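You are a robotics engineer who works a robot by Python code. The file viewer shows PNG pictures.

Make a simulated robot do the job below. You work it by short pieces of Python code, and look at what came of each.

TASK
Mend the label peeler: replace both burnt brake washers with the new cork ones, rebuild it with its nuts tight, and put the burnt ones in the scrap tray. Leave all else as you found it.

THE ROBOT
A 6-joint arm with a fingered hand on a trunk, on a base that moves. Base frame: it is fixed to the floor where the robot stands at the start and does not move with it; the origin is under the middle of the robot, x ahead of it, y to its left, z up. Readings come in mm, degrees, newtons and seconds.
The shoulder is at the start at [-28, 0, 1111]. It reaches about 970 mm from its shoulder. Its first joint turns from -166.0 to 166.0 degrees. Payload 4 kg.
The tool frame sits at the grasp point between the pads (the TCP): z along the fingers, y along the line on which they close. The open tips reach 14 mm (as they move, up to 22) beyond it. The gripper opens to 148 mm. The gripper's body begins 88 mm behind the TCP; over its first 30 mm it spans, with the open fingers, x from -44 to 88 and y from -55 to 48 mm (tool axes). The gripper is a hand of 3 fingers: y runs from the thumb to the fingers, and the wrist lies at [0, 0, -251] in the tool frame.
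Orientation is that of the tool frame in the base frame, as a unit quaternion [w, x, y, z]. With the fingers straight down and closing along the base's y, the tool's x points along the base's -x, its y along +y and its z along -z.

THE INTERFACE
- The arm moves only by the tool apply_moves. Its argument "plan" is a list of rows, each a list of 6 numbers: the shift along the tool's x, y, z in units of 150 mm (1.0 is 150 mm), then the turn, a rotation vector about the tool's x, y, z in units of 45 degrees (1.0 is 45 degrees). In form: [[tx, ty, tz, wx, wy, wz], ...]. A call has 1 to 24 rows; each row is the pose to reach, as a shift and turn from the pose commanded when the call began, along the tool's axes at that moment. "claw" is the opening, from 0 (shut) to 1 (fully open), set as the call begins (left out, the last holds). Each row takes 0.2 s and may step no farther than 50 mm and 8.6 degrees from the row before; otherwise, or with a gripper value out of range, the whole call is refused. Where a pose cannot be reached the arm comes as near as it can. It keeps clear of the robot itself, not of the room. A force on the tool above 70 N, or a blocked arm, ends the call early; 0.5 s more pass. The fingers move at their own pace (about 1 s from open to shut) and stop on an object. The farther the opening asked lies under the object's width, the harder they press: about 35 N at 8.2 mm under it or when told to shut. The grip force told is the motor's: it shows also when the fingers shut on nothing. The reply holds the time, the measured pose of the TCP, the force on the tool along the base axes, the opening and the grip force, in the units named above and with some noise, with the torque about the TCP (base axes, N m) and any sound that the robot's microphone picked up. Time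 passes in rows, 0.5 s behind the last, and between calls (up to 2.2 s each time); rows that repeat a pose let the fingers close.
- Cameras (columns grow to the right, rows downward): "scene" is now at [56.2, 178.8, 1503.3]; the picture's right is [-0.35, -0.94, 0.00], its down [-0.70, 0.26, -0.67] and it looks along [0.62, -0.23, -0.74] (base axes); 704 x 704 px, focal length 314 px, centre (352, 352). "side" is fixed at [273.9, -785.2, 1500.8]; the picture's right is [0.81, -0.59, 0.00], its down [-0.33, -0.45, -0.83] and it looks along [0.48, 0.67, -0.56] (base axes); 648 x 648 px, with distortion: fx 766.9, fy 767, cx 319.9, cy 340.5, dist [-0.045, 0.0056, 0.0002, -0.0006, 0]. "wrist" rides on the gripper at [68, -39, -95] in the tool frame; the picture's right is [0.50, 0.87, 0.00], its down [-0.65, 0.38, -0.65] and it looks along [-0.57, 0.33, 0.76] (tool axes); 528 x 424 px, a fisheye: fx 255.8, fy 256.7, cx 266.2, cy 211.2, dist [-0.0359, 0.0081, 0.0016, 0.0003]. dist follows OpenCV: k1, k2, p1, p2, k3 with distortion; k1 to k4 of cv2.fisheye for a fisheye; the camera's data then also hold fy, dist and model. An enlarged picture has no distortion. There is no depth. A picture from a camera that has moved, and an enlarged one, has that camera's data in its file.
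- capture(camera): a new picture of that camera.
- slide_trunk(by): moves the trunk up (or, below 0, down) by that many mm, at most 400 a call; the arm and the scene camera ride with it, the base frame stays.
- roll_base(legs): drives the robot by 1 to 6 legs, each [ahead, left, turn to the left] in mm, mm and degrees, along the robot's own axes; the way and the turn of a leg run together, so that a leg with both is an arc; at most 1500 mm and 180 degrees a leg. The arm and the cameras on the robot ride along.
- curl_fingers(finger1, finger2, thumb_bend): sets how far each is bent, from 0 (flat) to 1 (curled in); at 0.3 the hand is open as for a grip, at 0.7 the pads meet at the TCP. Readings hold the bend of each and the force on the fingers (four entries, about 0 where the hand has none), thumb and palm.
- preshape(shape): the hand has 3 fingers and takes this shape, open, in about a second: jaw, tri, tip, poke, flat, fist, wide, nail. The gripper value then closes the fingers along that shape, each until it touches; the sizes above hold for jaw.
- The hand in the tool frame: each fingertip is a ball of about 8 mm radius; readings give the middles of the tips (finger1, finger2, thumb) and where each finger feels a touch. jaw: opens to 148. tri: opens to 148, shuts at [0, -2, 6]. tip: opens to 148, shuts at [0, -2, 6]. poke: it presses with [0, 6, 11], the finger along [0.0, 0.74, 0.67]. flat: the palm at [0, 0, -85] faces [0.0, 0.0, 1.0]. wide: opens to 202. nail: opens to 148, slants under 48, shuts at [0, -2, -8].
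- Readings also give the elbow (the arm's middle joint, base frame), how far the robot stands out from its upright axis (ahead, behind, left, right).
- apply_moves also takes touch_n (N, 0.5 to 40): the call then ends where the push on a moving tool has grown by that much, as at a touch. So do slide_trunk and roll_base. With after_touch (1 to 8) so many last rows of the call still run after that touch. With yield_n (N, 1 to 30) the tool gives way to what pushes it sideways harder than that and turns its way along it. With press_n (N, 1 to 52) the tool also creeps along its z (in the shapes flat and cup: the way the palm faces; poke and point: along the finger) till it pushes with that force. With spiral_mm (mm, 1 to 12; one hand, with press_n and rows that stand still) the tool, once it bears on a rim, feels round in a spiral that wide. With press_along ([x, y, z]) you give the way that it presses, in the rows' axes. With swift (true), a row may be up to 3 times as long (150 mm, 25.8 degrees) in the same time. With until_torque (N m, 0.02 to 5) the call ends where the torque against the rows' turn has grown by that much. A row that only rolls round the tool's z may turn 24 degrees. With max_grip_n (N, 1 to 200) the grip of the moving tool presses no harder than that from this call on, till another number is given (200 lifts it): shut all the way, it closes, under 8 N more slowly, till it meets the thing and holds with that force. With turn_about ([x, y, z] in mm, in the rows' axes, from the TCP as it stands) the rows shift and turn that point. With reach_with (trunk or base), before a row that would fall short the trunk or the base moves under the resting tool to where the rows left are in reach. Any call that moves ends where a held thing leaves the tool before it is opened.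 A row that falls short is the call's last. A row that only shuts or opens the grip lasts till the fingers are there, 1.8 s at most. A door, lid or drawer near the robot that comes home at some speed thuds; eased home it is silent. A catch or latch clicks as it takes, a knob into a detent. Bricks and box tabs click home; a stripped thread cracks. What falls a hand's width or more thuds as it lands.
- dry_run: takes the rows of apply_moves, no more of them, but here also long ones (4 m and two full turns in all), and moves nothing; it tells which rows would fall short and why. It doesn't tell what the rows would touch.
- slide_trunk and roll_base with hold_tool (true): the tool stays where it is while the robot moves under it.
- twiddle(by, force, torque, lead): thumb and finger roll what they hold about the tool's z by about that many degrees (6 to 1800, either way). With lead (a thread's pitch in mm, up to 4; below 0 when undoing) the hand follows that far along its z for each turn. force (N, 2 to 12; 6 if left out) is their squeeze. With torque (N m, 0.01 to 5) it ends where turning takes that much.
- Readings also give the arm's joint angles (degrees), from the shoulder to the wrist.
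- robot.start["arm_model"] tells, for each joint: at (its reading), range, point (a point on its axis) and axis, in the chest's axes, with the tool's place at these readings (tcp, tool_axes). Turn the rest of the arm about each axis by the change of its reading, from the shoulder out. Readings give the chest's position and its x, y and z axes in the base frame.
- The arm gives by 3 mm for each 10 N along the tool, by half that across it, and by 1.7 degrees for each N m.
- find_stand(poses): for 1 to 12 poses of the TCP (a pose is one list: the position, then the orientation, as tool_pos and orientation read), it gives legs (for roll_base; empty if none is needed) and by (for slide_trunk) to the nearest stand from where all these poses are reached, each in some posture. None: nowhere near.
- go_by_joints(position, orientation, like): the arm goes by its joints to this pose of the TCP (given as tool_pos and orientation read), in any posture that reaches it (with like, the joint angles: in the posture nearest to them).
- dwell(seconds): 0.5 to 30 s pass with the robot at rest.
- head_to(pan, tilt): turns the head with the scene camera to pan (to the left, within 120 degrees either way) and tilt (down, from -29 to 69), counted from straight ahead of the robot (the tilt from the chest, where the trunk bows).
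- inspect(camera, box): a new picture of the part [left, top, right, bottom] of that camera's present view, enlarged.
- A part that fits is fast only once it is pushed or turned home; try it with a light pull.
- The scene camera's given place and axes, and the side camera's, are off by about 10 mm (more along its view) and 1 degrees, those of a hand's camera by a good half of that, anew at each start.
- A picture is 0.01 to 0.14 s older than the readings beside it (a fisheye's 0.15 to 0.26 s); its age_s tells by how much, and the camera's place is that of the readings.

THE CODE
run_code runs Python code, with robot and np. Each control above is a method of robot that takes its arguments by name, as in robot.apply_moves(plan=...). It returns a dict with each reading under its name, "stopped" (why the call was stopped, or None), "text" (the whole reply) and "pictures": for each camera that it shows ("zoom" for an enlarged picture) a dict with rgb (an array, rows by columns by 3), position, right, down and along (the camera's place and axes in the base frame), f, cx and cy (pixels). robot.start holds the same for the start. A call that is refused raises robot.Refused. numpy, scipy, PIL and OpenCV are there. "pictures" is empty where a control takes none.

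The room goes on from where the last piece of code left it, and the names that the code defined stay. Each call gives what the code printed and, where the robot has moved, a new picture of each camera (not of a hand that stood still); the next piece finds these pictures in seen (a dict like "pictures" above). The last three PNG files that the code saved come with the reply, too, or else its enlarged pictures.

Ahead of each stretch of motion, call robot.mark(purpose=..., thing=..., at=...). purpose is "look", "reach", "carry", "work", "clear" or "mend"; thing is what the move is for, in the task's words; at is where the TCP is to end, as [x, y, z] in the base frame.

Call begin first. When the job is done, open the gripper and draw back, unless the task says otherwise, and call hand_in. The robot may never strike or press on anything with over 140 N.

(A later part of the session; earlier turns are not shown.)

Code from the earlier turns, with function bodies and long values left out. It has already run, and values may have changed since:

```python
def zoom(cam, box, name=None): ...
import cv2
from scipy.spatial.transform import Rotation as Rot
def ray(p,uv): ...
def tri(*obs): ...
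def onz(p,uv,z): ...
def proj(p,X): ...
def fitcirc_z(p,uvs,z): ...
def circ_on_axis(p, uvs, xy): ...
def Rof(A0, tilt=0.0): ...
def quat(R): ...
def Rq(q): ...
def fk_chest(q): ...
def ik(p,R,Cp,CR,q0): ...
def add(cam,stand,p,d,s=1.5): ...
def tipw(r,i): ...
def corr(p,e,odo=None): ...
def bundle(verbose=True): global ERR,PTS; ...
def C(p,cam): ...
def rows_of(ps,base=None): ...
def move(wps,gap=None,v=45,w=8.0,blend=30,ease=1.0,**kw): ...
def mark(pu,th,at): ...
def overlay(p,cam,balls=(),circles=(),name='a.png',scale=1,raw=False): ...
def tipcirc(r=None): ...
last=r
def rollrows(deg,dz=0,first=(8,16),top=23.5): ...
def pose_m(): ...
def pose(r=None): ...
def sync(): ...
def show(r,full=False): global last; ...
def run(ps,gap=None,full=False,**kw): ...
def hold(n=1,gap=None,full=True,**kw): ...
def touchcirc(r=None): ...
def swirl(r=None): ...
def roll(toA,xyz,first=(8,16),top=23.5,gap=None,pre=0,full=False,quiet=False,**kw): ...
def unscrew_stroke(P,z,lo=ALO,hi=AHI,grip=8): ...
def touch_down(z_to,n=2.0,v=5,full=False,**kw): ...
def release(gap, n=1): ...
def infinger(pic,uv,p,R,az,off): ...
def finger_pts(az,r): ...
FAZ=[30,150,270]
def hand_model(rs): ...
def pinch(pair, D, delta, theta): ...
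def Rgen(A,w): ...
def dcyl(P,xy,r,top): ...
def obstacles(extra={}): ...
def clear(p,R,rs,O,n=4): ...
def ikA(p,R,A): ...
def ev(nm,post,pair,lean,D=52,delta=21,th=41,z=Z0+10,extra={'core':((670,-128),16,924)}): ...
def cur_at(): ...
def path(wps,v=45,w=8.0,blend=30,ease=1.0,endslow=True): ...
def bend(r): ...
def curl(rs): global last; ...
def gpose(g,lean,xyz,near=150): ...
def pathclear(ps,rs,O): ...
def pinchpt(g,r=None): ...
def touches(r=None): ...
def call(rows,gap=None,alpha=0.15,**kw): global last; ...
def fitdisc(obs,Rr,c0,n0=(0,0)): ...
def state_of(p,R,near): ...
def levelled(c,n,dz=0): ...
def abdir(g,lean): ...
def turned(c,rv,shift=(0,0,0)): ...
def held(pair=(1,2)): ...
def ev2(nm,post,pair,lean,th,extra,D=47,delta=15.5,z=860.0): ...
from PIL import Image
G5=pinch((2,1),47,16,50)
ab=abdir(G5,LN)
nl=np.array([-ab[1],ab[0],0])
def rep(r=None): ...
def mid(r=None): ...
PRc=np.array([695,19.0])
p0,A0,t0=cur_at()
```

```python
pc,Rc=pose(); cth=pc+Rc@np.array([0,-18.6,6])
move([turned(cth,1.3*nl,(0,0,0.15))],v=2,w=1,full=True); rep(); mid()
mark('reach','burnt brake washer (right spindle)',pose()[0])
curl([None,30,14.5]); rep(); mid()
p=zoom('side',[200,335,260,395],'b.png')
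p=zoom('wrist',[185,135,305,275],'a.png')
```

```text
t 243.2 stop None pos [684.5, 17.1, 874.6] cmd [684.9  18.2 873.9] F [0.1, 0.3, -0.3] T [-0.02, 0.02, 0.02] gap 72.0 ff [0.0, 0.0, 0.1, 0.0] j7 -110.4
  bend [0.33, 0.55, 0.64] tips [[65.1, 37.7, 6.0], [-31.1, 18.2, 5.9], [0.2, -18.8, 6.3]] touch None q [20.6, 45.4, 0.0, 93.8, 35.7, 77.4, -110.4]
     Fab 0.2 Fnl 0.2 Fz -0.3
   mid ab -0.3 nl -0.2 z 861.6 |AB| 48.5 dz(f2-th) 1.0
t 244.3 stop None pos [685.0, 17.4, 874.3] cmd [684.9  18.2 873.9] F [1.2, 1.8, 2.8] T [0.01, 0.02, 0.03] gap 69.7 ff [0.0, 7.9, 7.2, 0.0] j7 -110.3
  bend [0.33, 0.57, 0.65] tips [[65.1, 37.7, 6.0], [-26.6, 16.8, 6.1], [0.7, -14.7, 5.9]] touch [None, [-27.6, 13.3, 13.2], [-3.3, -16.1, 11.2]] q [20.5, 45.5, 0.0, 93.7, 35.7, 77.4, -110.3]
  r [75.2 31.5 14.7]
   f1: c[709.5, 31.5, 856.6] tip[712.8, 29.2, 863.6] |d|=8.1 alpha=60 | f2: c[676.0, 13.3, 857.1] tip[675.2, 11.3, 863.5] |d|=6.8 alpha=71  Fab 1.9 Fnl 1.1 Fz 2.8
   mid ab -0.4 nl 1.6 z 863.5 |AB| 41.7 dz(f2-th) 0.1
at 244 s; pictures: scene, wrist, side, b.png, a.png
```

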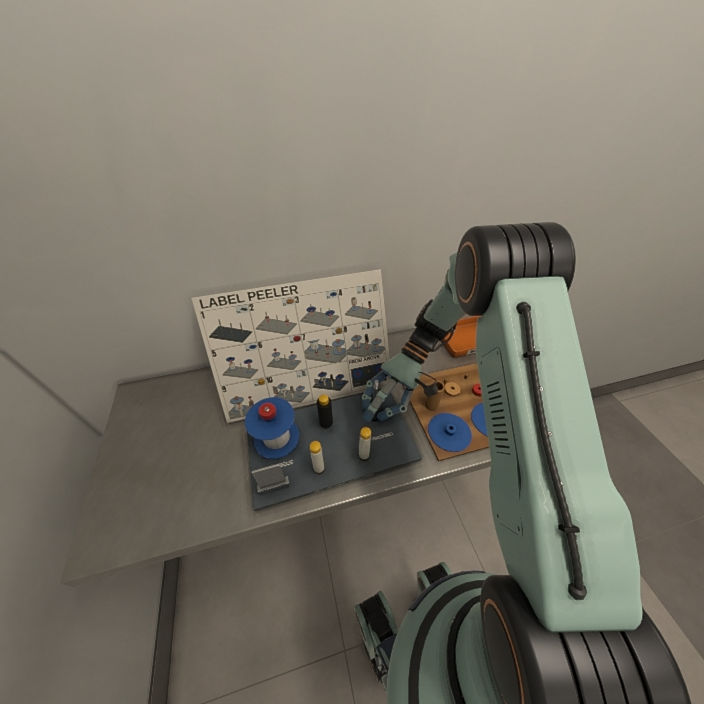

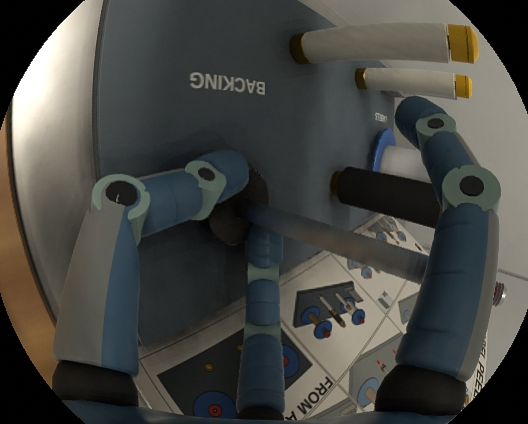

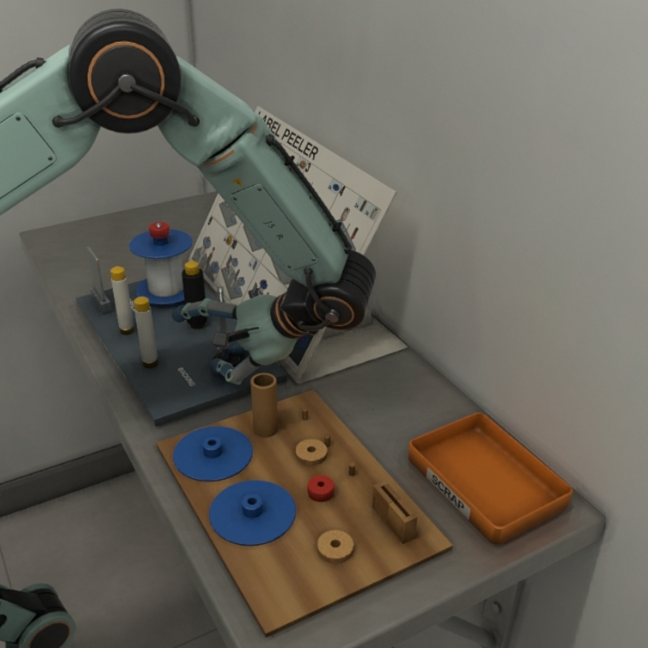

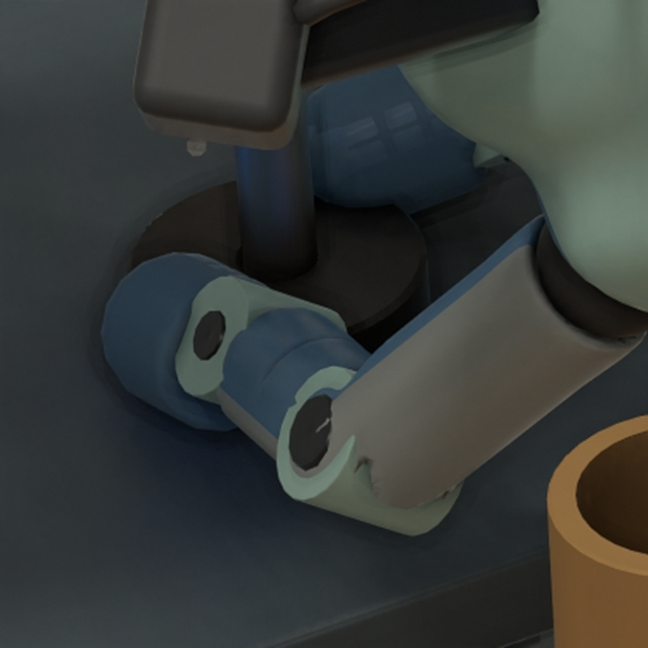

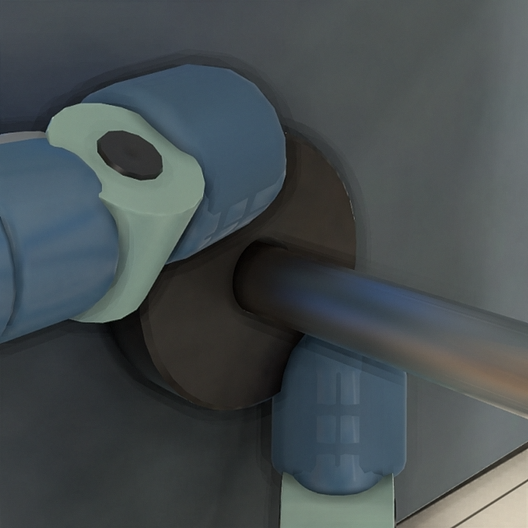

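```python
p0,A0,t0=cur_at()
mark('work','burnt brake washer (right spindle)',p0+[0,0,14])
move([(p0+[0,0,14]+0.6*ab,A0,t0)],v=8,full=True); rep(); mid()
p=zoom('side',[200,328,260,388],'b.png')
p=zoom('scene',[355,390,395,430],'c.png')
p=zoom('wrist',[185,135,305,275],'a.png')
```

```text
t 245.5 stop None pos [684.8, 18.3, 887.0] cmd [685.4  18.4 887.7] F [0.1, 0.0, 0.1] T [0.01, 0.01, -0.01] gap 69.4 ff [0.1, 1.8, 1.9, 0.1] j7 -109.6
  bend [0.33, 0.57, 0.68] tips [[65.1, 37.7, 6.0], [-26.4, 16.2, 7.2], [-0.2, -15.0, 7.6]] touch [None, [-28.9, 10.4, 16.0], [-4.4, -15.8, 16.5]] q [20.6, 43.9, 0.0, 94.1, 35.5, 78.4, -109.6]
   f1: c[708.0, 32.1, 865.3] tip[711.8, 30.5, 875.4] |d|=10.9 alpha=68 | f2: c[675.1, 17.9, 865.9] tip[675.0, 13.0, 874.4] |d|=9.8 alpha=60  Fab 0.1 Fnl -0.0 Fz 0.1
   mid ab -0.3 nl 3.2 z 874.9 |AB| 40.7 dz(f2-th) 0.9
at 245 s; pictures: scene, wrist, side, b.png, c.png, a.png
```

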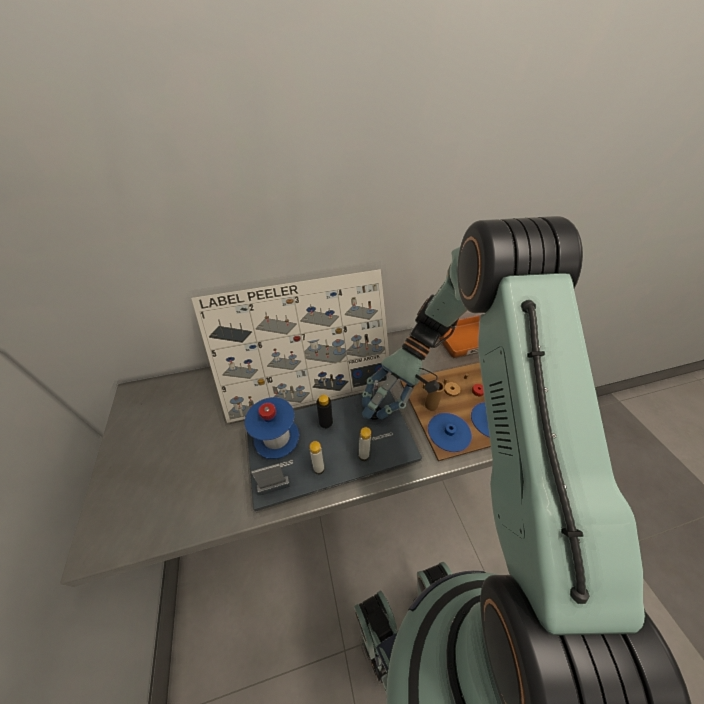

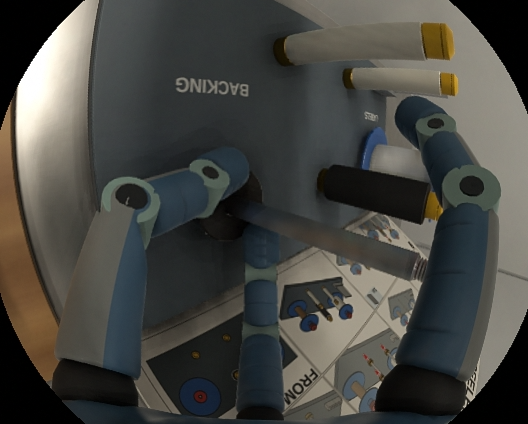

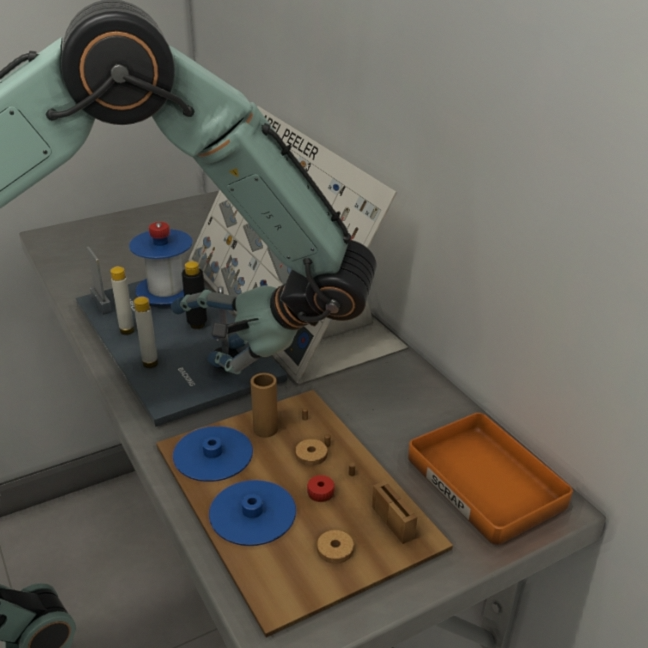

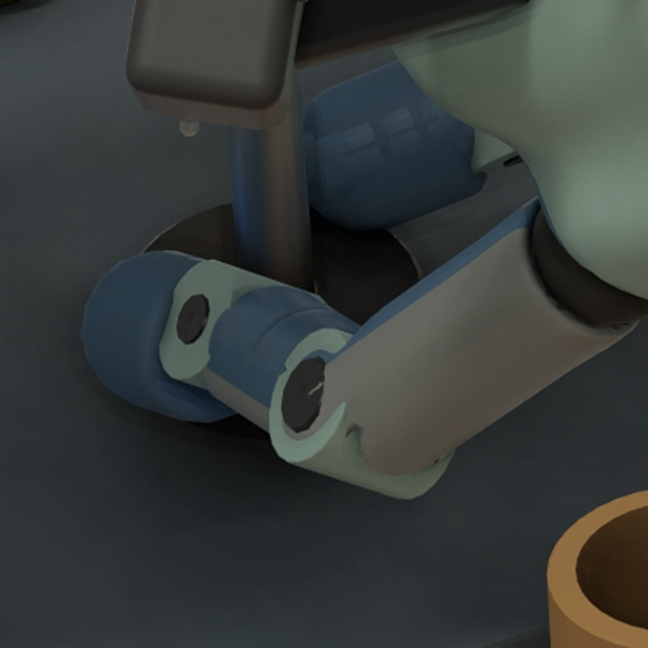

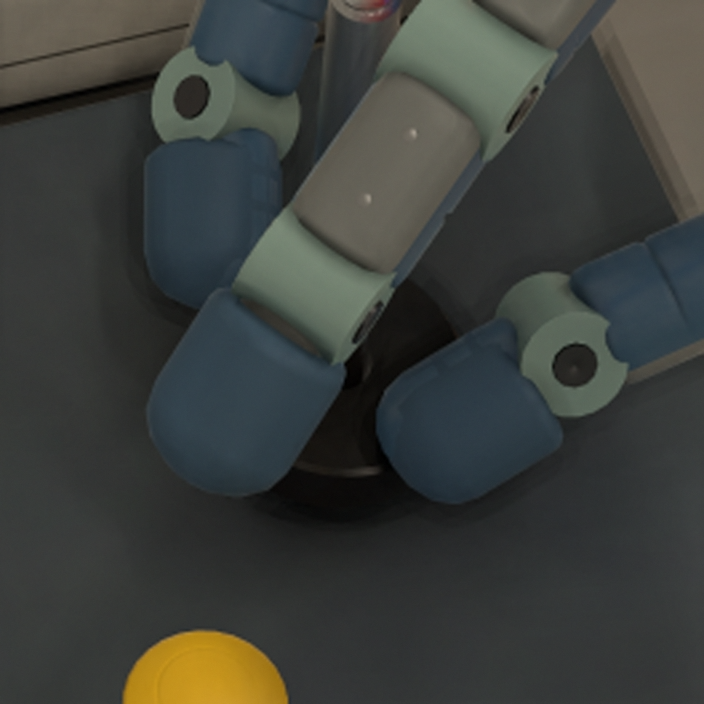

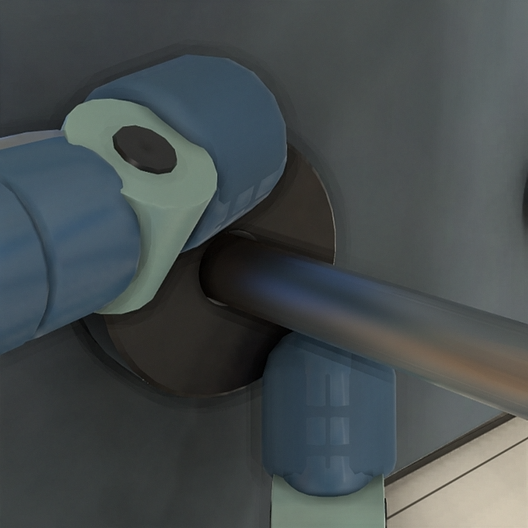

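```python
pw=zoom('wrist',[185,150,285,250]); ps_=zoom('side',[200,328,260,388]); pc_=zoom('scene',[355,390,395,430])
def boost(p,name,g=0.5,s=1.6):
    im=(255*(p['rgb']/255.)**g).astype(np.uint8); im=cv2.resize(im,None,fx=s,fy=s,interpolation=cv2.INTER_CUBIC); Image.fromarray(im).save(name)
boost(pw,'a.png'); boost(ps_,'b.png',s=1); boost(pc_,'c.png',s=1)
```

```text
at 245 s; pictures: a.png, b.png, c.png
```

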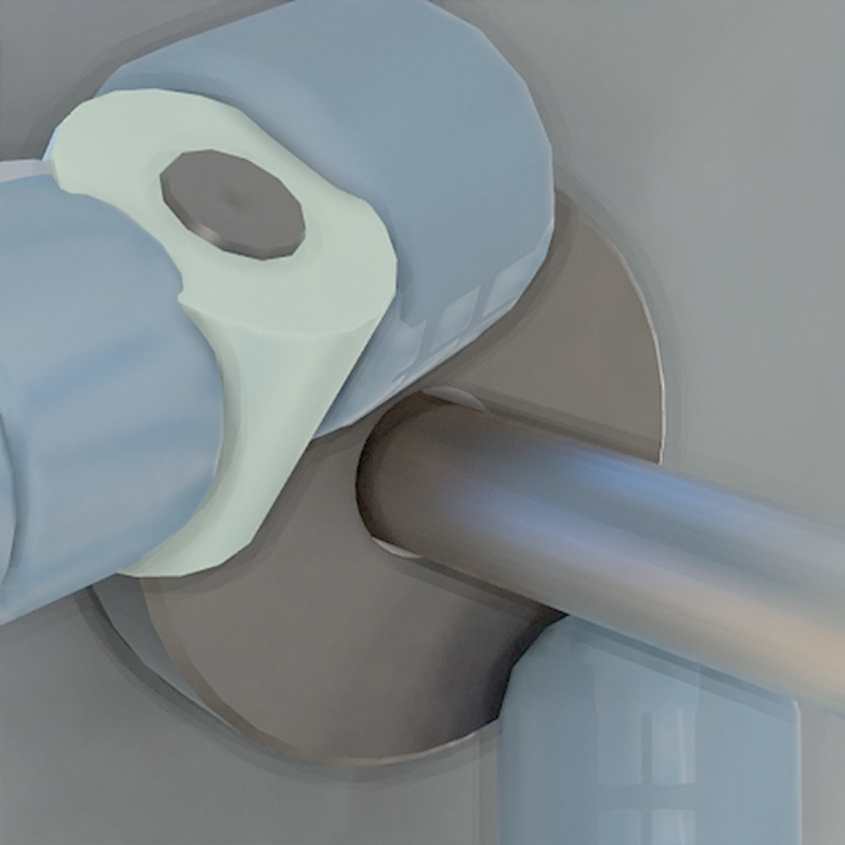

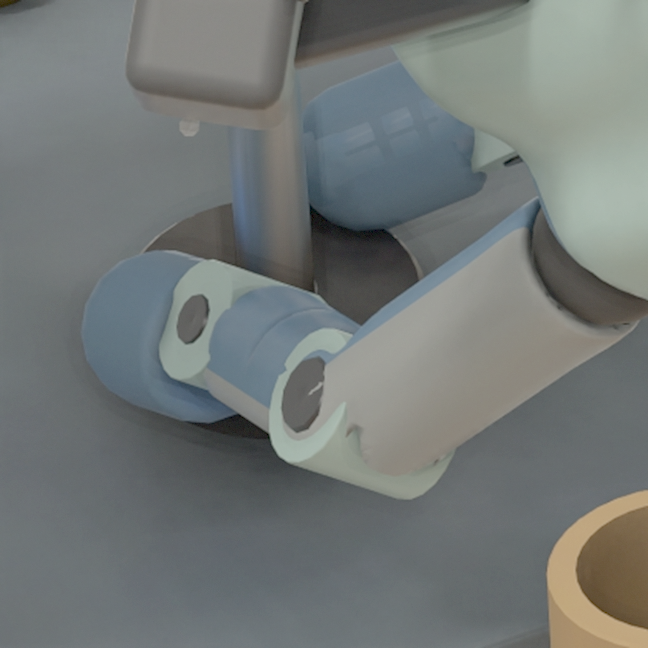

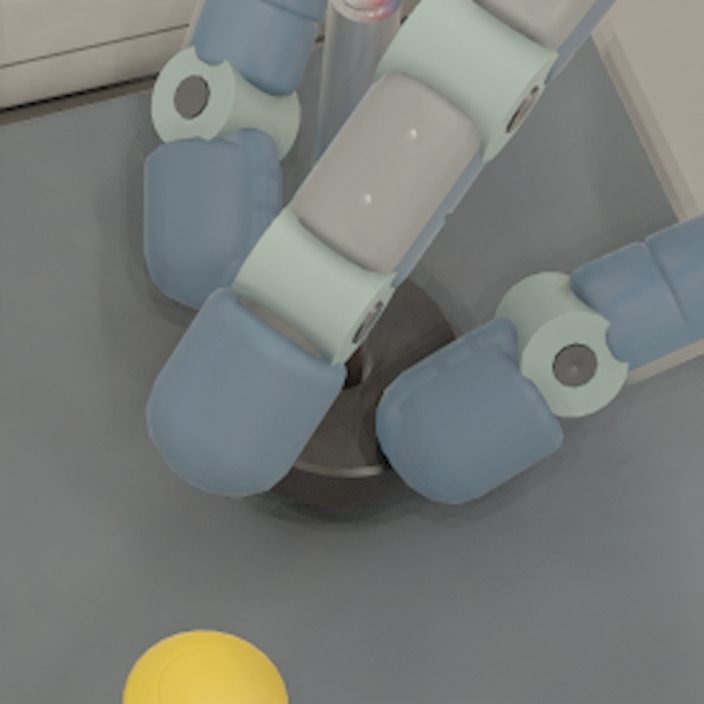

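```python
uw=np.array([(562,192),(597,222),(628,263),(650,320),(662,380),(663,440),(470,737),(420,756),(360,766),(300,759),(250,738),(200,700),(160,645),(140,585)])/1.6
us=[(146,249),(170,226),(200,211),(230,202),(388,231),(408,250),(422,273)]
uc=[(412,281),(437,304),(455,333),(300,470),(345,477),(380,473)]
print(fitdisc([(C(pw,'wrist'),uw)],19.6,[695,19,866]))
print(fitdisc([(C(pw,'wrist'),uw),(C(ps_,'side'),us),(C(pc_,'scene'),uc)],19.6,[695,19,866]))
print(fitdisc([(C(ps_,'side'),us),(C(pc_,'scene'),uc)],19.6,[695,19,866]))
print(ab,nl)
```

```text
(array([695.3,  18.3, 867.9]), array([-0.005, -0.113,  0.994]), np.float64(6.5), 0.05)
(array([695.2,  19.6, 865.3]), array([-0.091, -0.152,  0.984]), np.float64(10.2), 0.58)
(array([694.8,  19.9, 865.4]), array([-0.041, -0.102,  0.994]), np.float64(6.3), 0.17)
[8.98794046e-01 4.38371147e-01 3.76631413e-17] [-0.43837115  0.89879405  0.        ]
at 245 s; pictures: none, as the robot has not moved
```

```python
def cmid(r=None):
    T,tp=touches(r)
    if not T or T[1] is None or T[2] is None: print('   no pair contact'); return None
    a,b=np.array(T[2]),np.array(T[1]); m=(a+b)/2; d=m-np.r_[PRc,0]
    print('   contacts mid ab %.1f nl %.1f z %.1f width %.1f dz %.1f'%(d@ab,d@nl,m[2],np.linalg.norm(a-b),b[2]-a[2])); return m
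p0,A0,t0=cur_at()
move([(p0-6.5*nl+[0,0,-1.0],A0,t0)],v=2,full=True); rep(); mid(); cmid()
pw=zoom('wrist',[185,150,285,250]); boost(pw,'a.png')
```

```text
t 246.4 stop stopped in row 3: the held thing left the tool; the commanded pose is now the measured one pos [687.4, 18.4, 887.8] cmd [687.4  18.4 887.8] F [-0.6, 0.3, 0.5] T [0.0, 0.02, 0.0] gap 69.8 ff [0.0, 0.0, 0.0, 0.0] j7 -109.5
  bend [0.33, 0.6, 0.65] tips [[65.1, 37.7, 6.0], [-25.7, 12.0, 5.2], [-0.7, -15.3, 6.2]] touch None q [20.5, 44.1, 0.0, 93.8, 35.5, 78.5, -109.5]
     Fab -0.4 Fnl 0.5 Fz 0.5
   mid ab 0.3 nl -0.1 z 875.7 |AB| 37.0 dz(f2-th) 0.0
   no pair contact
at 246 s; pictures: scene, wrist, side, a.png
```

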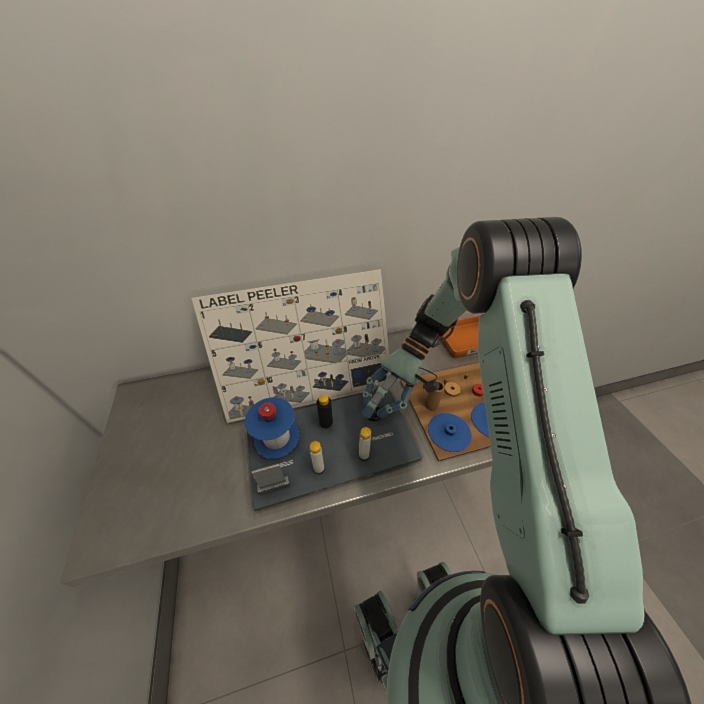

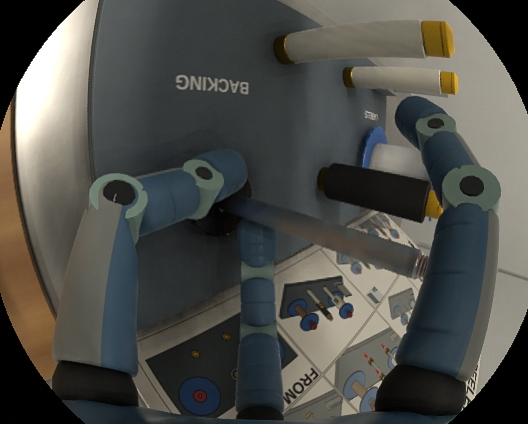

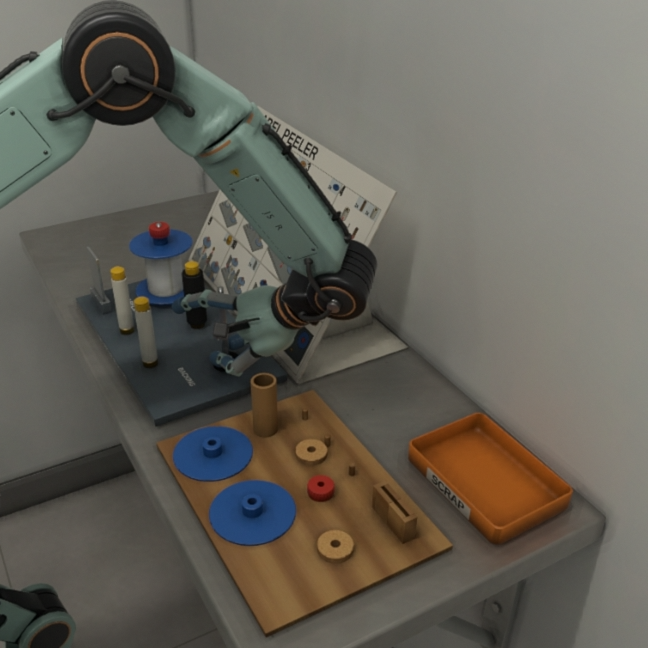

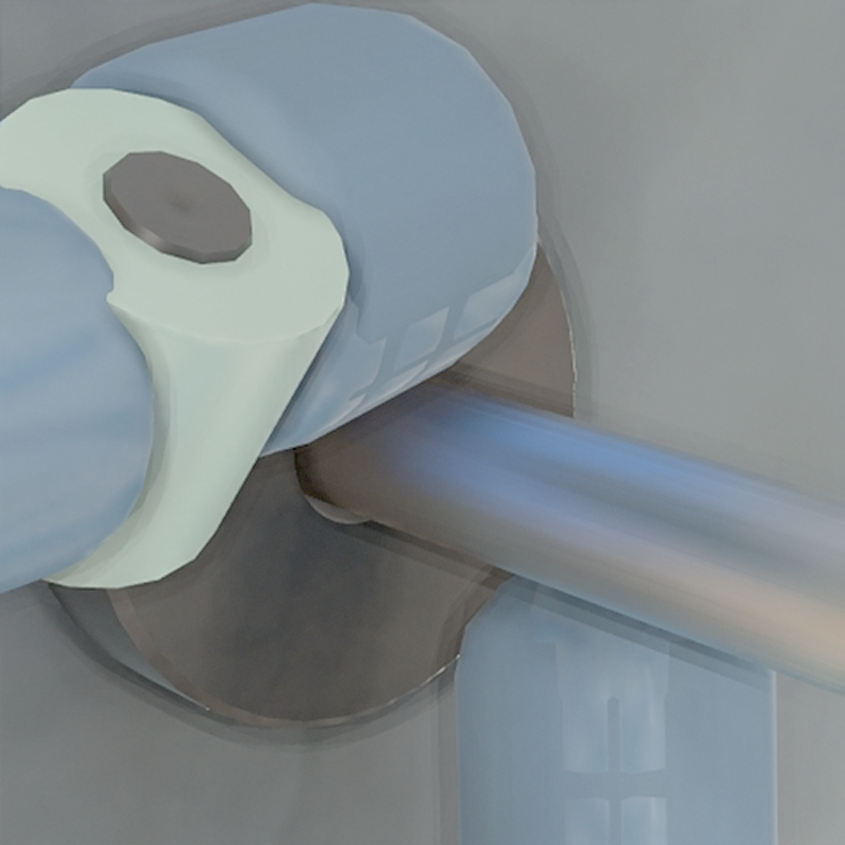

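```python
PRl=np.array([695.0,19.0]); ex={'core':((670,-128.4),16,923.5),'post':(PRl,5,980)}; O=obstacles(ex)
def tipt(i,r): return np.array([r*np.cos(np.radians(FAZ[i])),r*np.sin(np.radians(FAZ[i])),5.9])
def thumbpose(g,lean,rollv,tipxyz,rt,near=150,i=2):
    p,A,w=gpose(g,lean,[0,0,0],near); a=abdir(g,lean); n=np.array([-a[1],a[0],0])
    R=Rot.from_rotvec(np.radians(rollv)*n).as_matrix()@Rgen(A,w)
    return state_of(np.array(tipxyz)-R@tipt(i,rt),R,A)
for th in (38,40,43):
  for lean in (285,295):
    g=pinch((2,1),46.5,30.7,th); a=abdir(g,lean); n=np.array([-a[1],a[0],0])
    for rv,z in ((-9,859.2),(5,878),(9,878)):
        p,A,w=thumbpose(g,lean,rv,np.r_[PRl,z]-23.5*a-n,10); R=Rgen(A,w)
        lowk=(finger_pts(270,10)@R.T+p)[:,2]
        nailT=p+R@(tipt(2,10)+[-4.5,0.2,9.0]); t2=p+R@tipt(1,37); nail2=t2+R@np.array([-4,-4.3,9.2])
        print(th,lean,rv,round(A),ikA(p,R,A)[1],clear(p,R,[75,40,10],O,3),'knuckle',(lowk[15]-z).round(1),'nailT',(nailT[2]-z).round(1),'f2',t2[2].round(1),nail2[2].round(1),((nail2-np.r_[PRl,0])@a).round(1),((nail2-np.r_[PRl,0])@n).round(1))
print(g['rA'],g['rB'])
```

```text
38 285 -9 157 0.0 [(6.7, 'f1', 'post'), (8.6, 'f2', 'post'), (11.3, 'f0', 'W2')] knuckle 1.8 nailT -8.1 f2 866.3 855.6 20.7 0.6
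38 285 5 153 0.0 [(7.2, 'f1', 'post'), (7.9, 'palm', 'post'), (8.5, 'f2', 'post')] knuckle 4.4 nailT -9.1 f2 874.7 863.8 18.5 0.6
38 285 9 151 0.0 [(4.2, 'f0', 'post'), (6.9, 'f1', 'post'), (7.4, 'palm', 'post')] knuckle 5.1 nailT -9.3 f2 871.7 860.9 17.4 0.6
38 295 -9 167 0.0 [(6.7, 'f1', 'post'), (8.6, 'f2', 'post'), (14.5, 'f0', 'W2')] knuckle 1.8 nailT -8.1 f2 866.3 855.6 20.7 0.6
38 295 5 163 0.0 [(7.2, 'f1', 'post'), (7.9, 'palm', 'post'), (8.5, 'f2', 'post')] knuckle 4.4 nailT -9.1 f2 874.7 863.8 18.5 0.6
38 295 9 161 0.0 [(4.2, 'f0', 'post'), (6.9, 'f1', 'post'), (7.4, 'palm', 'post')] knuckle 5.1 nailT -9.3 f2 871.7 860.9 17.4 0.6
40 285 -9 158 0.0 [(6.7, 'f1', 'post'), (8.6, 'f2', 'post'), (11.1, 'palm', 'core')] knuckle 1.2 nailT -8.0 f2 866.3 855.7 20.7 0.9
40 285 5 152 0.0 [(7.2, 'f1', 'post'), (8.5, 'f2', 'post'), (10.1, 'palm', 'post')] knuckle 3.8 nailT -9.0 f2 874.7 863.9 18.5 0.9
40 285 9 151 0.0 [(5.3, 'f0', 'post'), (6.9, 'f1', 'post'), (8.5, 'f2', 'post')] knuckle 4.5 nailT -9.1 f2 871.7 861.0 17.5 0.9
40 295 -9 168 0.0 [(6.7, 'f1', 'post'), (8.6, 'f2', 'post'), (16.2, 'f0', 'W2')] knuckle 1.2 nailT -8.0 f2 866.3 855.7 20.7 0.9
40 295 5 162 0.0 [(7.2, 'f1', 'post'), (8.5, 'f2', 'post'), (10.1, 'palm', 'post')] knuckle 3.8 nailT -9.0 f2 874.7 863.9 18.5 0.9
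40 295 9 161 0.0 [(5.3, 'f0', 'post'), (6.9, 'f1', 'post'), (8.5, 'f2', 'post')] knuckle 4.5 nailT -9.1 f2 871.7 861.0 17.5 0.9
43 285 -9 158 0.0 [(6.0, 'palm', 'core'), (6.7, 'f1', 'post'), (8.6, 'f2', 'post')] knuckle 0.2 nailT -7.8 f2 866.4 855.8 20.7 1.5
43 285 5 152 0.0 [(7.2, 'f1', 'post'), (8.5, 'f2', 'post'), (12.4, 'f0', 'post')] knuckle 2.8 nailT -8.8 f2 874.7 864.0 18.5 1.5
43 285 9 151 0.0 [(6.2, 'f0', 'post'), (6.9, 'f1', 'post'), (8.5, 'f2', 'post')] knuckle 3.5 nailT -8.9 f2 871.8 861.1 17.5 1.5
43 295 -9 168 0.0 [(6.7, 'f1', 'post'), (8.6, 'f2', 'post'), (11.5, 'palm', 'core')] knuckle 0.2 nailT -7.8 f2 866.4 855.8 20.7 1.5
43 295 5 162 0.0 [(7.2, 'f1', 'post'), (8.5, 'f2', 'post'), (12.4, 'f0', 'post')] knuckle 2.8 nailT -8.8 f2 874.7 864.0 18.5 1.5
43 295 9 161 0.0 [(6.2, 'f0', 'post'), (6.9, 'f1', 'post'), (8.5, 'f2', 'post')] knuckle 3.5 nailT -8.9 f2 871.8 861.1 17.5 1.5
9.991846157426389 40.69184615742639
at 246 s; pictures: none, as the robot has not moved
```

```python
G6=pinch((2,1),46.5,30.7,40); LN=297; ab=abdir(G6,LN); nl=np.array([-ab[1],ab[0],0]); PRc=PRl
tg=thumbpose(G6,LN,-7.5,np.r_[PRl,863.5]-28.5*ab-1*nl,10)
ps=path([tg],v=10,w=4); print(len(ps),pathclear(ps,[75,46,10],O))
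mark('mend','burnt brake washer (right spindle)',tg[0]+[0,0,-4.5])
curl([None,46,10])
run(ps); print(touches())
r=touch_down(cur_at()[0][2]-6.5,n=1.3,v=2,full=True); rep(); print(touches())
pw=zoom('wrist',[185,120,325,280]); boost(pw,'a.png',g=0.7)
p=zoom('side',[195,328,265,398]); boost(p,'b.png',g=0.6,s=1)
```

```text
6 (1.1, 'f2', 'post', 0)
t 247.3 stop None pos [687.3, 18.4, 887.8] cmd [687.4  18.4 887.8] F [-0.4, -0.4, -0.5] T [-0.01, 0.02, 0.0] gap 67.9 ff [0.0, 0.1, 0.0, 0.0] j7 -109.5
  bend [0.33, 0.49, 0.68] tips [[65.1, 37.7, 6.0], [-40.3, 23.2, 6.2], [0.4, -12.3, 6.5]] touch None q [20.5, 44.1, 0.0, 93.8, 35.5, 78.4, -109.5]
  r [75.2 46.5 12.3]
t 248.8 stop None pos [673.9, 10.1, 873.8] cmd [673.8   9.5 873.7] F [0.2, 0.8, -0.3] T [0.03, 0.0, -0.02] gap 67.9 ff [0.1, 0.0, 0.1, 0.0] j7 -127.8
([], [[620.9, 48.5, 911.3], [716.7, 28.7, 869.6], [669.1, 4.6, 862.0]])
t 250.0 stop stopped in row 4: the force on the tool changed by as much as was asked; the commanded pose now lies on the row's line, as far along as the tool got pos [673.3, 8.8, 870.2] cmd [673.8   9.4 870.2] F [0.7, -0.4, 1.6] T [-0.05, 0.0, 0.0] gap 67.2 ff [0.0, 0.1, 1.3, 0.0] j7 -128.0
  bend [0.33, 0.49, 0.68] tips [[65.1, 37.7, 6.0], [-39.9, 24.4, 5.5], [-0.1, -10.0, 6.5]] touch [None, None, [-5.0, -13.2, 14.9]] q [21.4, 38.4, 0.0, 104.4, 37.1, 64.3, -128.0]
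   f2: c[671.6, 7.3, 849.8] tip[669.5, 5.0, 859.5] |d|=10.2 alpha=72  Fab 0.4 Fnl -0.7 Fz 1.6
([None, None, [671.6, 7.3, 849.8]], [[620.3, 47.2, 907.8], [716.2, 28.0, 867.3], [669.5, 5.0, 859.5]])
at 250 s; pictures: scene, wrist, side, a.png, b.png
```

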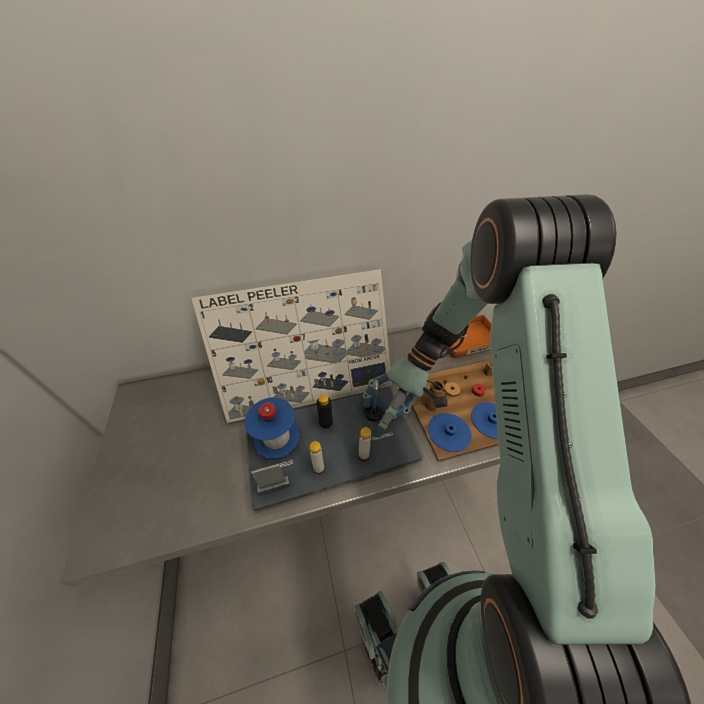

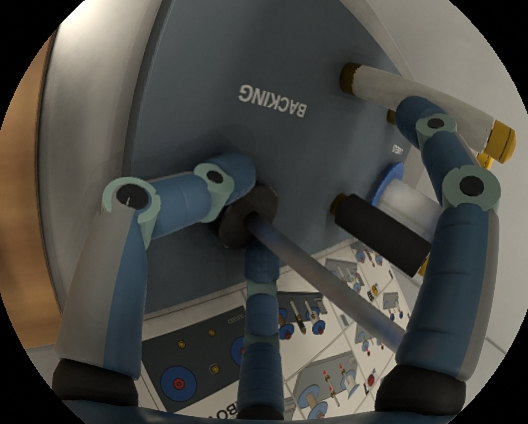

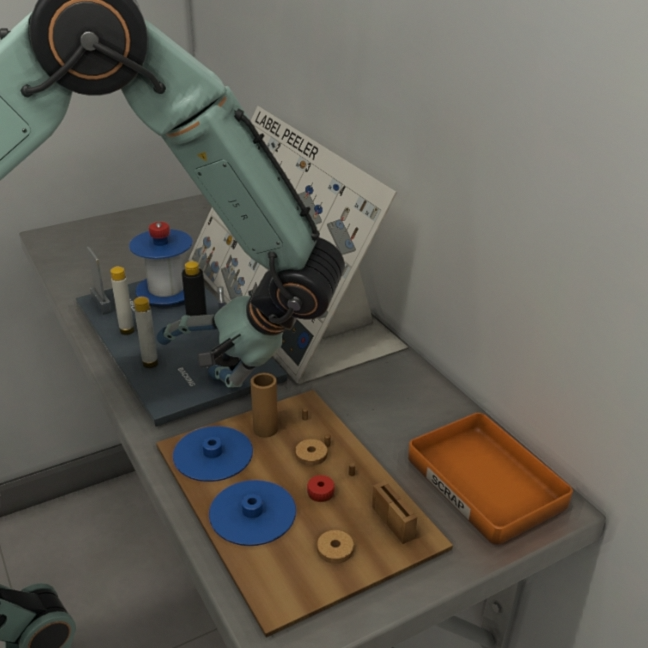

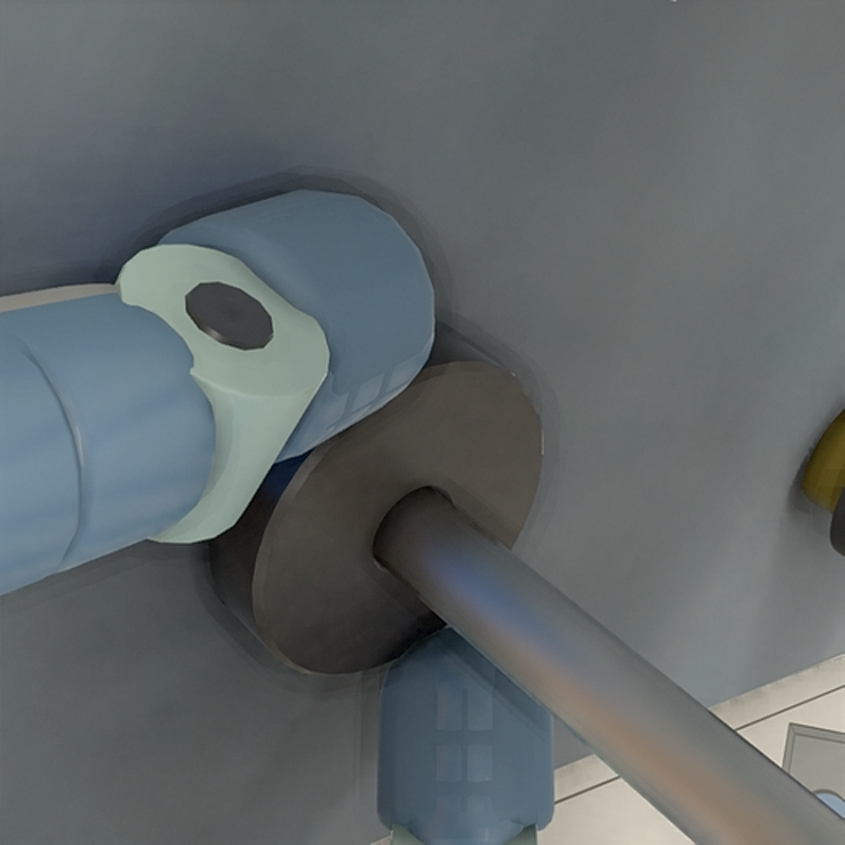

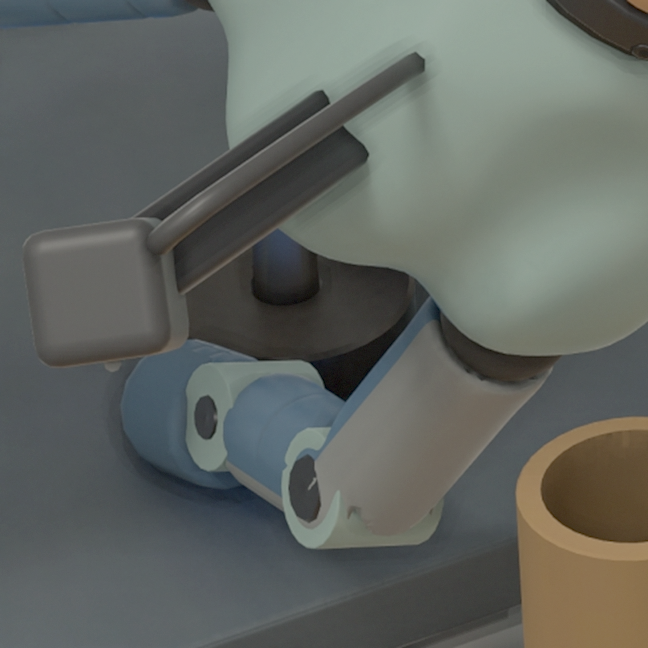

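```python
p0,A0,t0=cur_at()
mark('reach','burnt brake washer (right spindle)',p0+5*ab)
r=move([(p0+[0,0,0.7]+1.0*ab,A0,t0),(p0+[0,0,0.7]+5.2*ab,A0,t0)],v=2,blend=0.3,full=True); rep(); print(touches()); 
d=tipw(last,2)-np.r_[PRc,0]; print('thumb ab %.1f nl %.1f z %.1f'%(d@ab,d@nl,d[2]))
pw=zoom('wrist',[185,140,305,280]); boost(pw,'a.png',g=0.7)
```

```text
t 251.3 stop None pos [677.7, 11.2, 872.1] cmd [678.3  11.6 871.1] F [0.5, 0.5, 1.0] T [0.01, 0.02, -0.01] gap 67.4 ff [0.0, 0.0, 0.0, 0.0] j7 -127.3
  bend [0.33, 0.49, 0.68] tips [[65.1, 37.7, 6.0], [-39.9, 24.4, 5.5], [-0.1, -10.0, 6.5]] touch None q [20.9, 38.5, 0.0, 103.7, 37.1, 64.6, -127.3]
     Fab 0.7 Fnl 0.2 Fz 1.0
([], [[624.7, 49.6, 909.7], [720.6, 30.4, 869.2], [673.9, 7.4, 861.4]])
thumb ab -24.1 nl -0.7 z 861.4
at 251 s; pictures: scene, wrist, side, a.png
```

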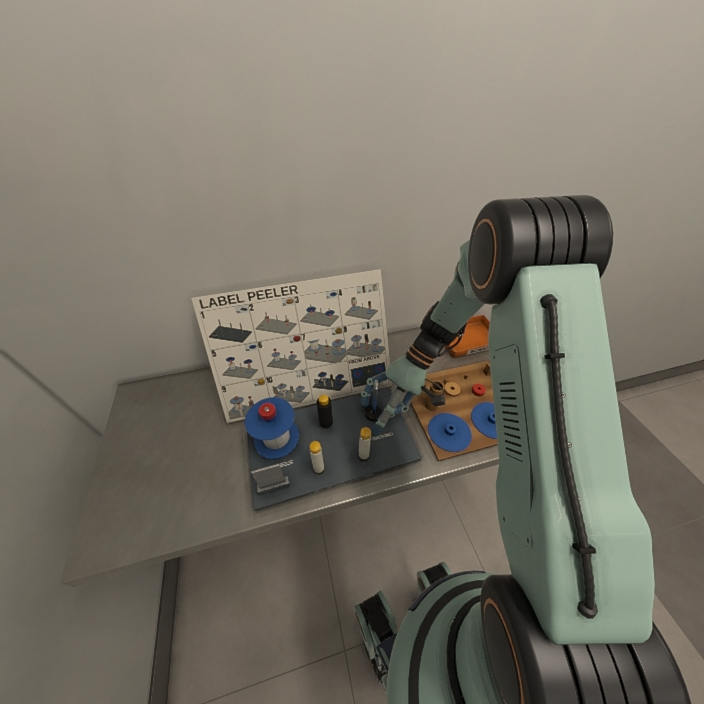

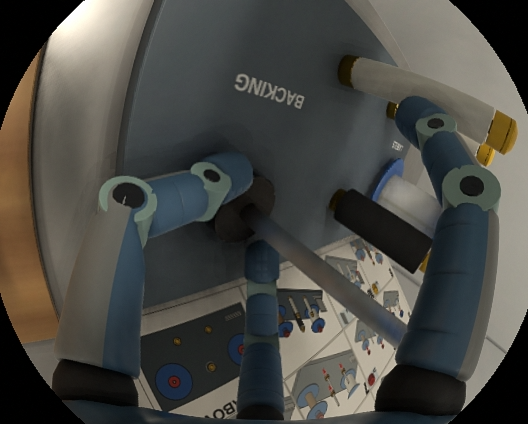

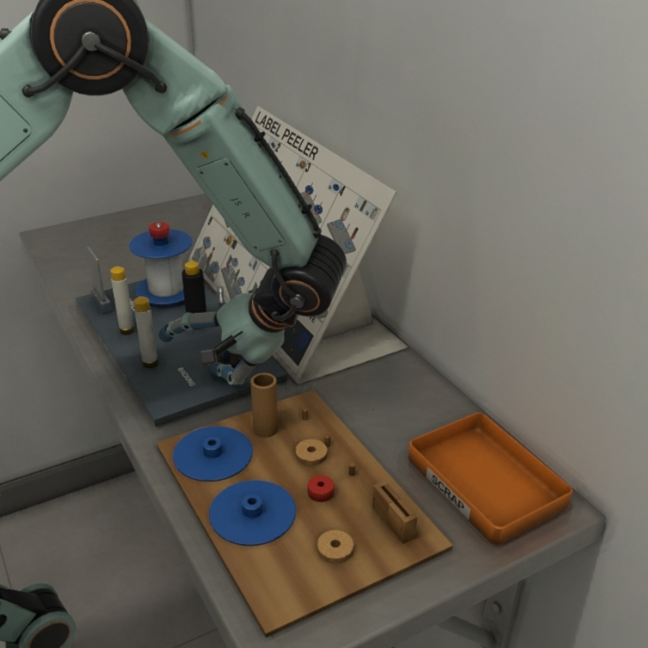

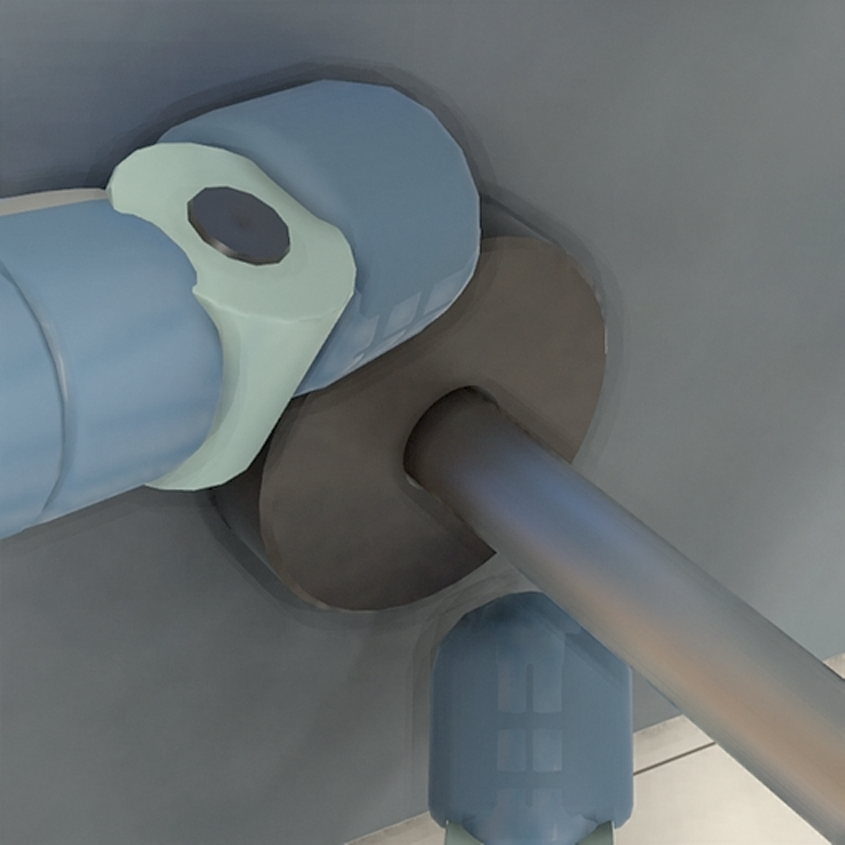

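```python
def thb(r=None):
    r=r or last; d=tipw(r,2)-np.r_[PRc,0]; e=tipw(r,1)-np.r_[PRc,0]; print('   thumb ab %.1f nl %.1f z %.1f | f2 ab %.1f nl %.1f z %.1f'%(d@ab,d@nl,d[2],e@ab,e@nl,e[2]))
p0,A0,t0=cur_at()
r=move([(p0+[0,0,-1.5]+1.3*ab,A0,t0)],v=2,full=True); rep(); thb()
```

```text
t 252.0 stop None pos [677.7, 11.1, 871.6] cmd [679.2  12.1 869.9] F [0.0, -0.8, 0.8] T [0.02, 0.02, 0.02] gap 67.5 ff [0.1, 0.0, 0.9, 0.0] j7 -127.3
  bend [0.33, 0.49, 0.68] tips [[65.1, 37.7, 6.0], [-39.9, 24.4, 5.5], [0.0, -12.8, 5.4]] touch [None, None, [-5.1, -13.2, 15.2]] q [20.8, 38.7, 0.0, 103.6, 37.2, 64.5, -127.3]
   f2: c[676.0, 9.8, 850.9] tip[673.3, 4.5, 860.2] |d|=11.0 alpha=57  Fab -0.4 Fnl -0.7 Fz 0.8
   thumb ab -25.9 nl -3.1 z 860.2 | f2 ab 27.9 nl -1.5 z 868.7
at 252 s; pictures: scene, wrist, side
```

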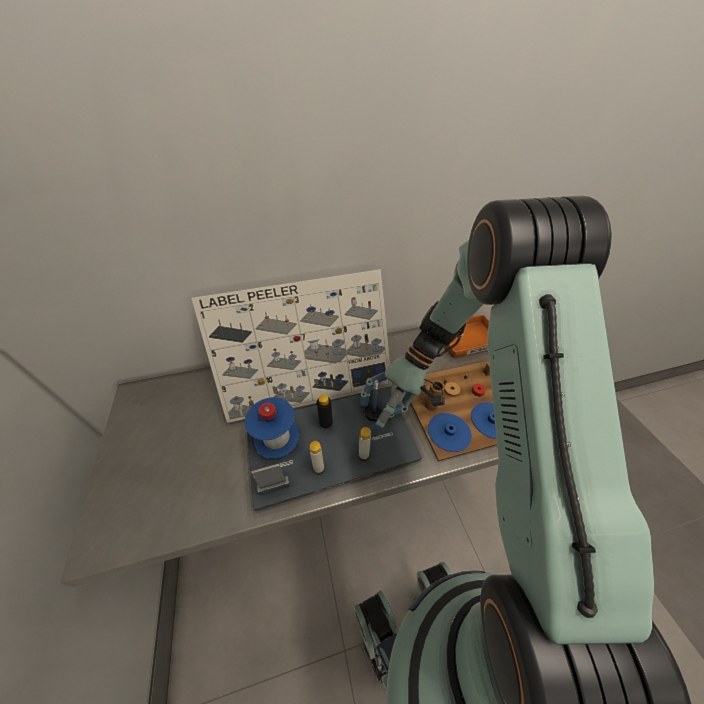

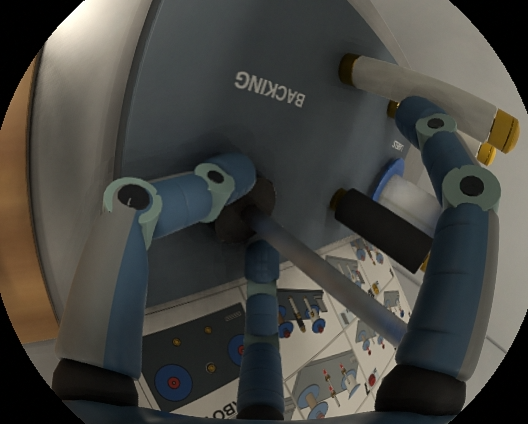

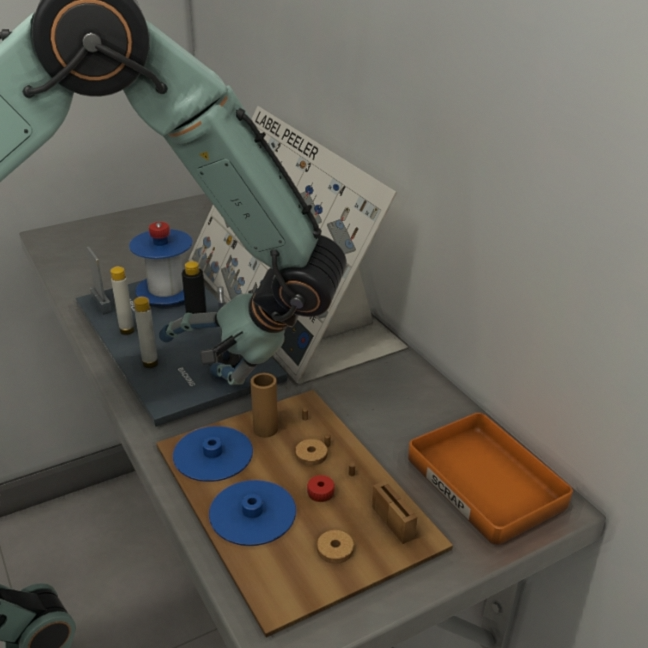

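```python
pc,Rc=pose(); cth=pc+Rc@tipt(2,12)
move([turned(cth,3.2*nl,2.2*ab+[0,0,0.5])],v=2,w=1.5,full=True); rep(); thb()
curl([None,31,None]); rep(); thb()
pw=zoom('wrist',[185,140,305,280]); boost(pw,'a.png',g=0.7)
```

```text
t 253.3 stop None pos [679.0, 14.2, 871.4] cmd [681.3  13.5 870.2] F [-1.4, 0.2, 0.5] T [-0.04, 0.07, 0.01] gap 68.7 ff [0.0, 0.1, 0.6, 0.0] j7 -122.6
  bend [0.33, 0.49, 0.66] tips [[65.1, 37.7, 6.0], [-39.9, 24.4, 5.5], [0.0, -13.0, 4.9]] touch [None, None, [-4.7, -14.6, 13.6]] q [19.7, 39.4, 0.0, 101.5, 34.9, 66.0, -122.6]
   f2: c[675.9, 10.4, 851.5] tip[674.1, 6.8, 860.7] |d|=10.0 alpha=66  Fab -1.2 Fnl 0.8 Fz 0.5
   thumb ab -24.1 nl -1.4 z 860.7 | f2 ab 30.3 nl 0.7 z 865.8
t 254.6 stop None pos [680.9, 13.3, 871.5] cmd [681.3  13.5 870.2] F [1.0, 0.3, 4.0] T [0.04, -0.05, -0.03] gap 68.0 ff [0.1, 4.8, 3.7, 0.0] j7 -122.8
  bend [0.33, 0.56, 0.66] tips [[65.1, 37.7, 6.0], [-28.5, 18.1, 6.1], [-0.6, -12.3, 5.1]] touch [None, [-29.9, 12.8, 14.3], [-3.9, -10.8, 9.4]] q [19.7, 39.4, 0.0, 101.5, 35.1, 66.0, -122.8]
  r [75.2 33.8 12.3]
   f1: c[708.9, 29.4, 856.7] tip[711.1, 28.7, 866.3] |d|=9.9 alpha=76 | f2: c[679.2, 10.1, 857.1] tip[676.7, 6.6, 860.8] |d|=5.7 alpha=41  Fab 1.0 Fnl -0.2 Fz 4.0
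   thumb ab -21.9 nl -2.8 z 860.8 | f2 ab 18.8 nl 1.4 z 866.3
at 255 s; pictures: scene, wrist, side, a.png
```

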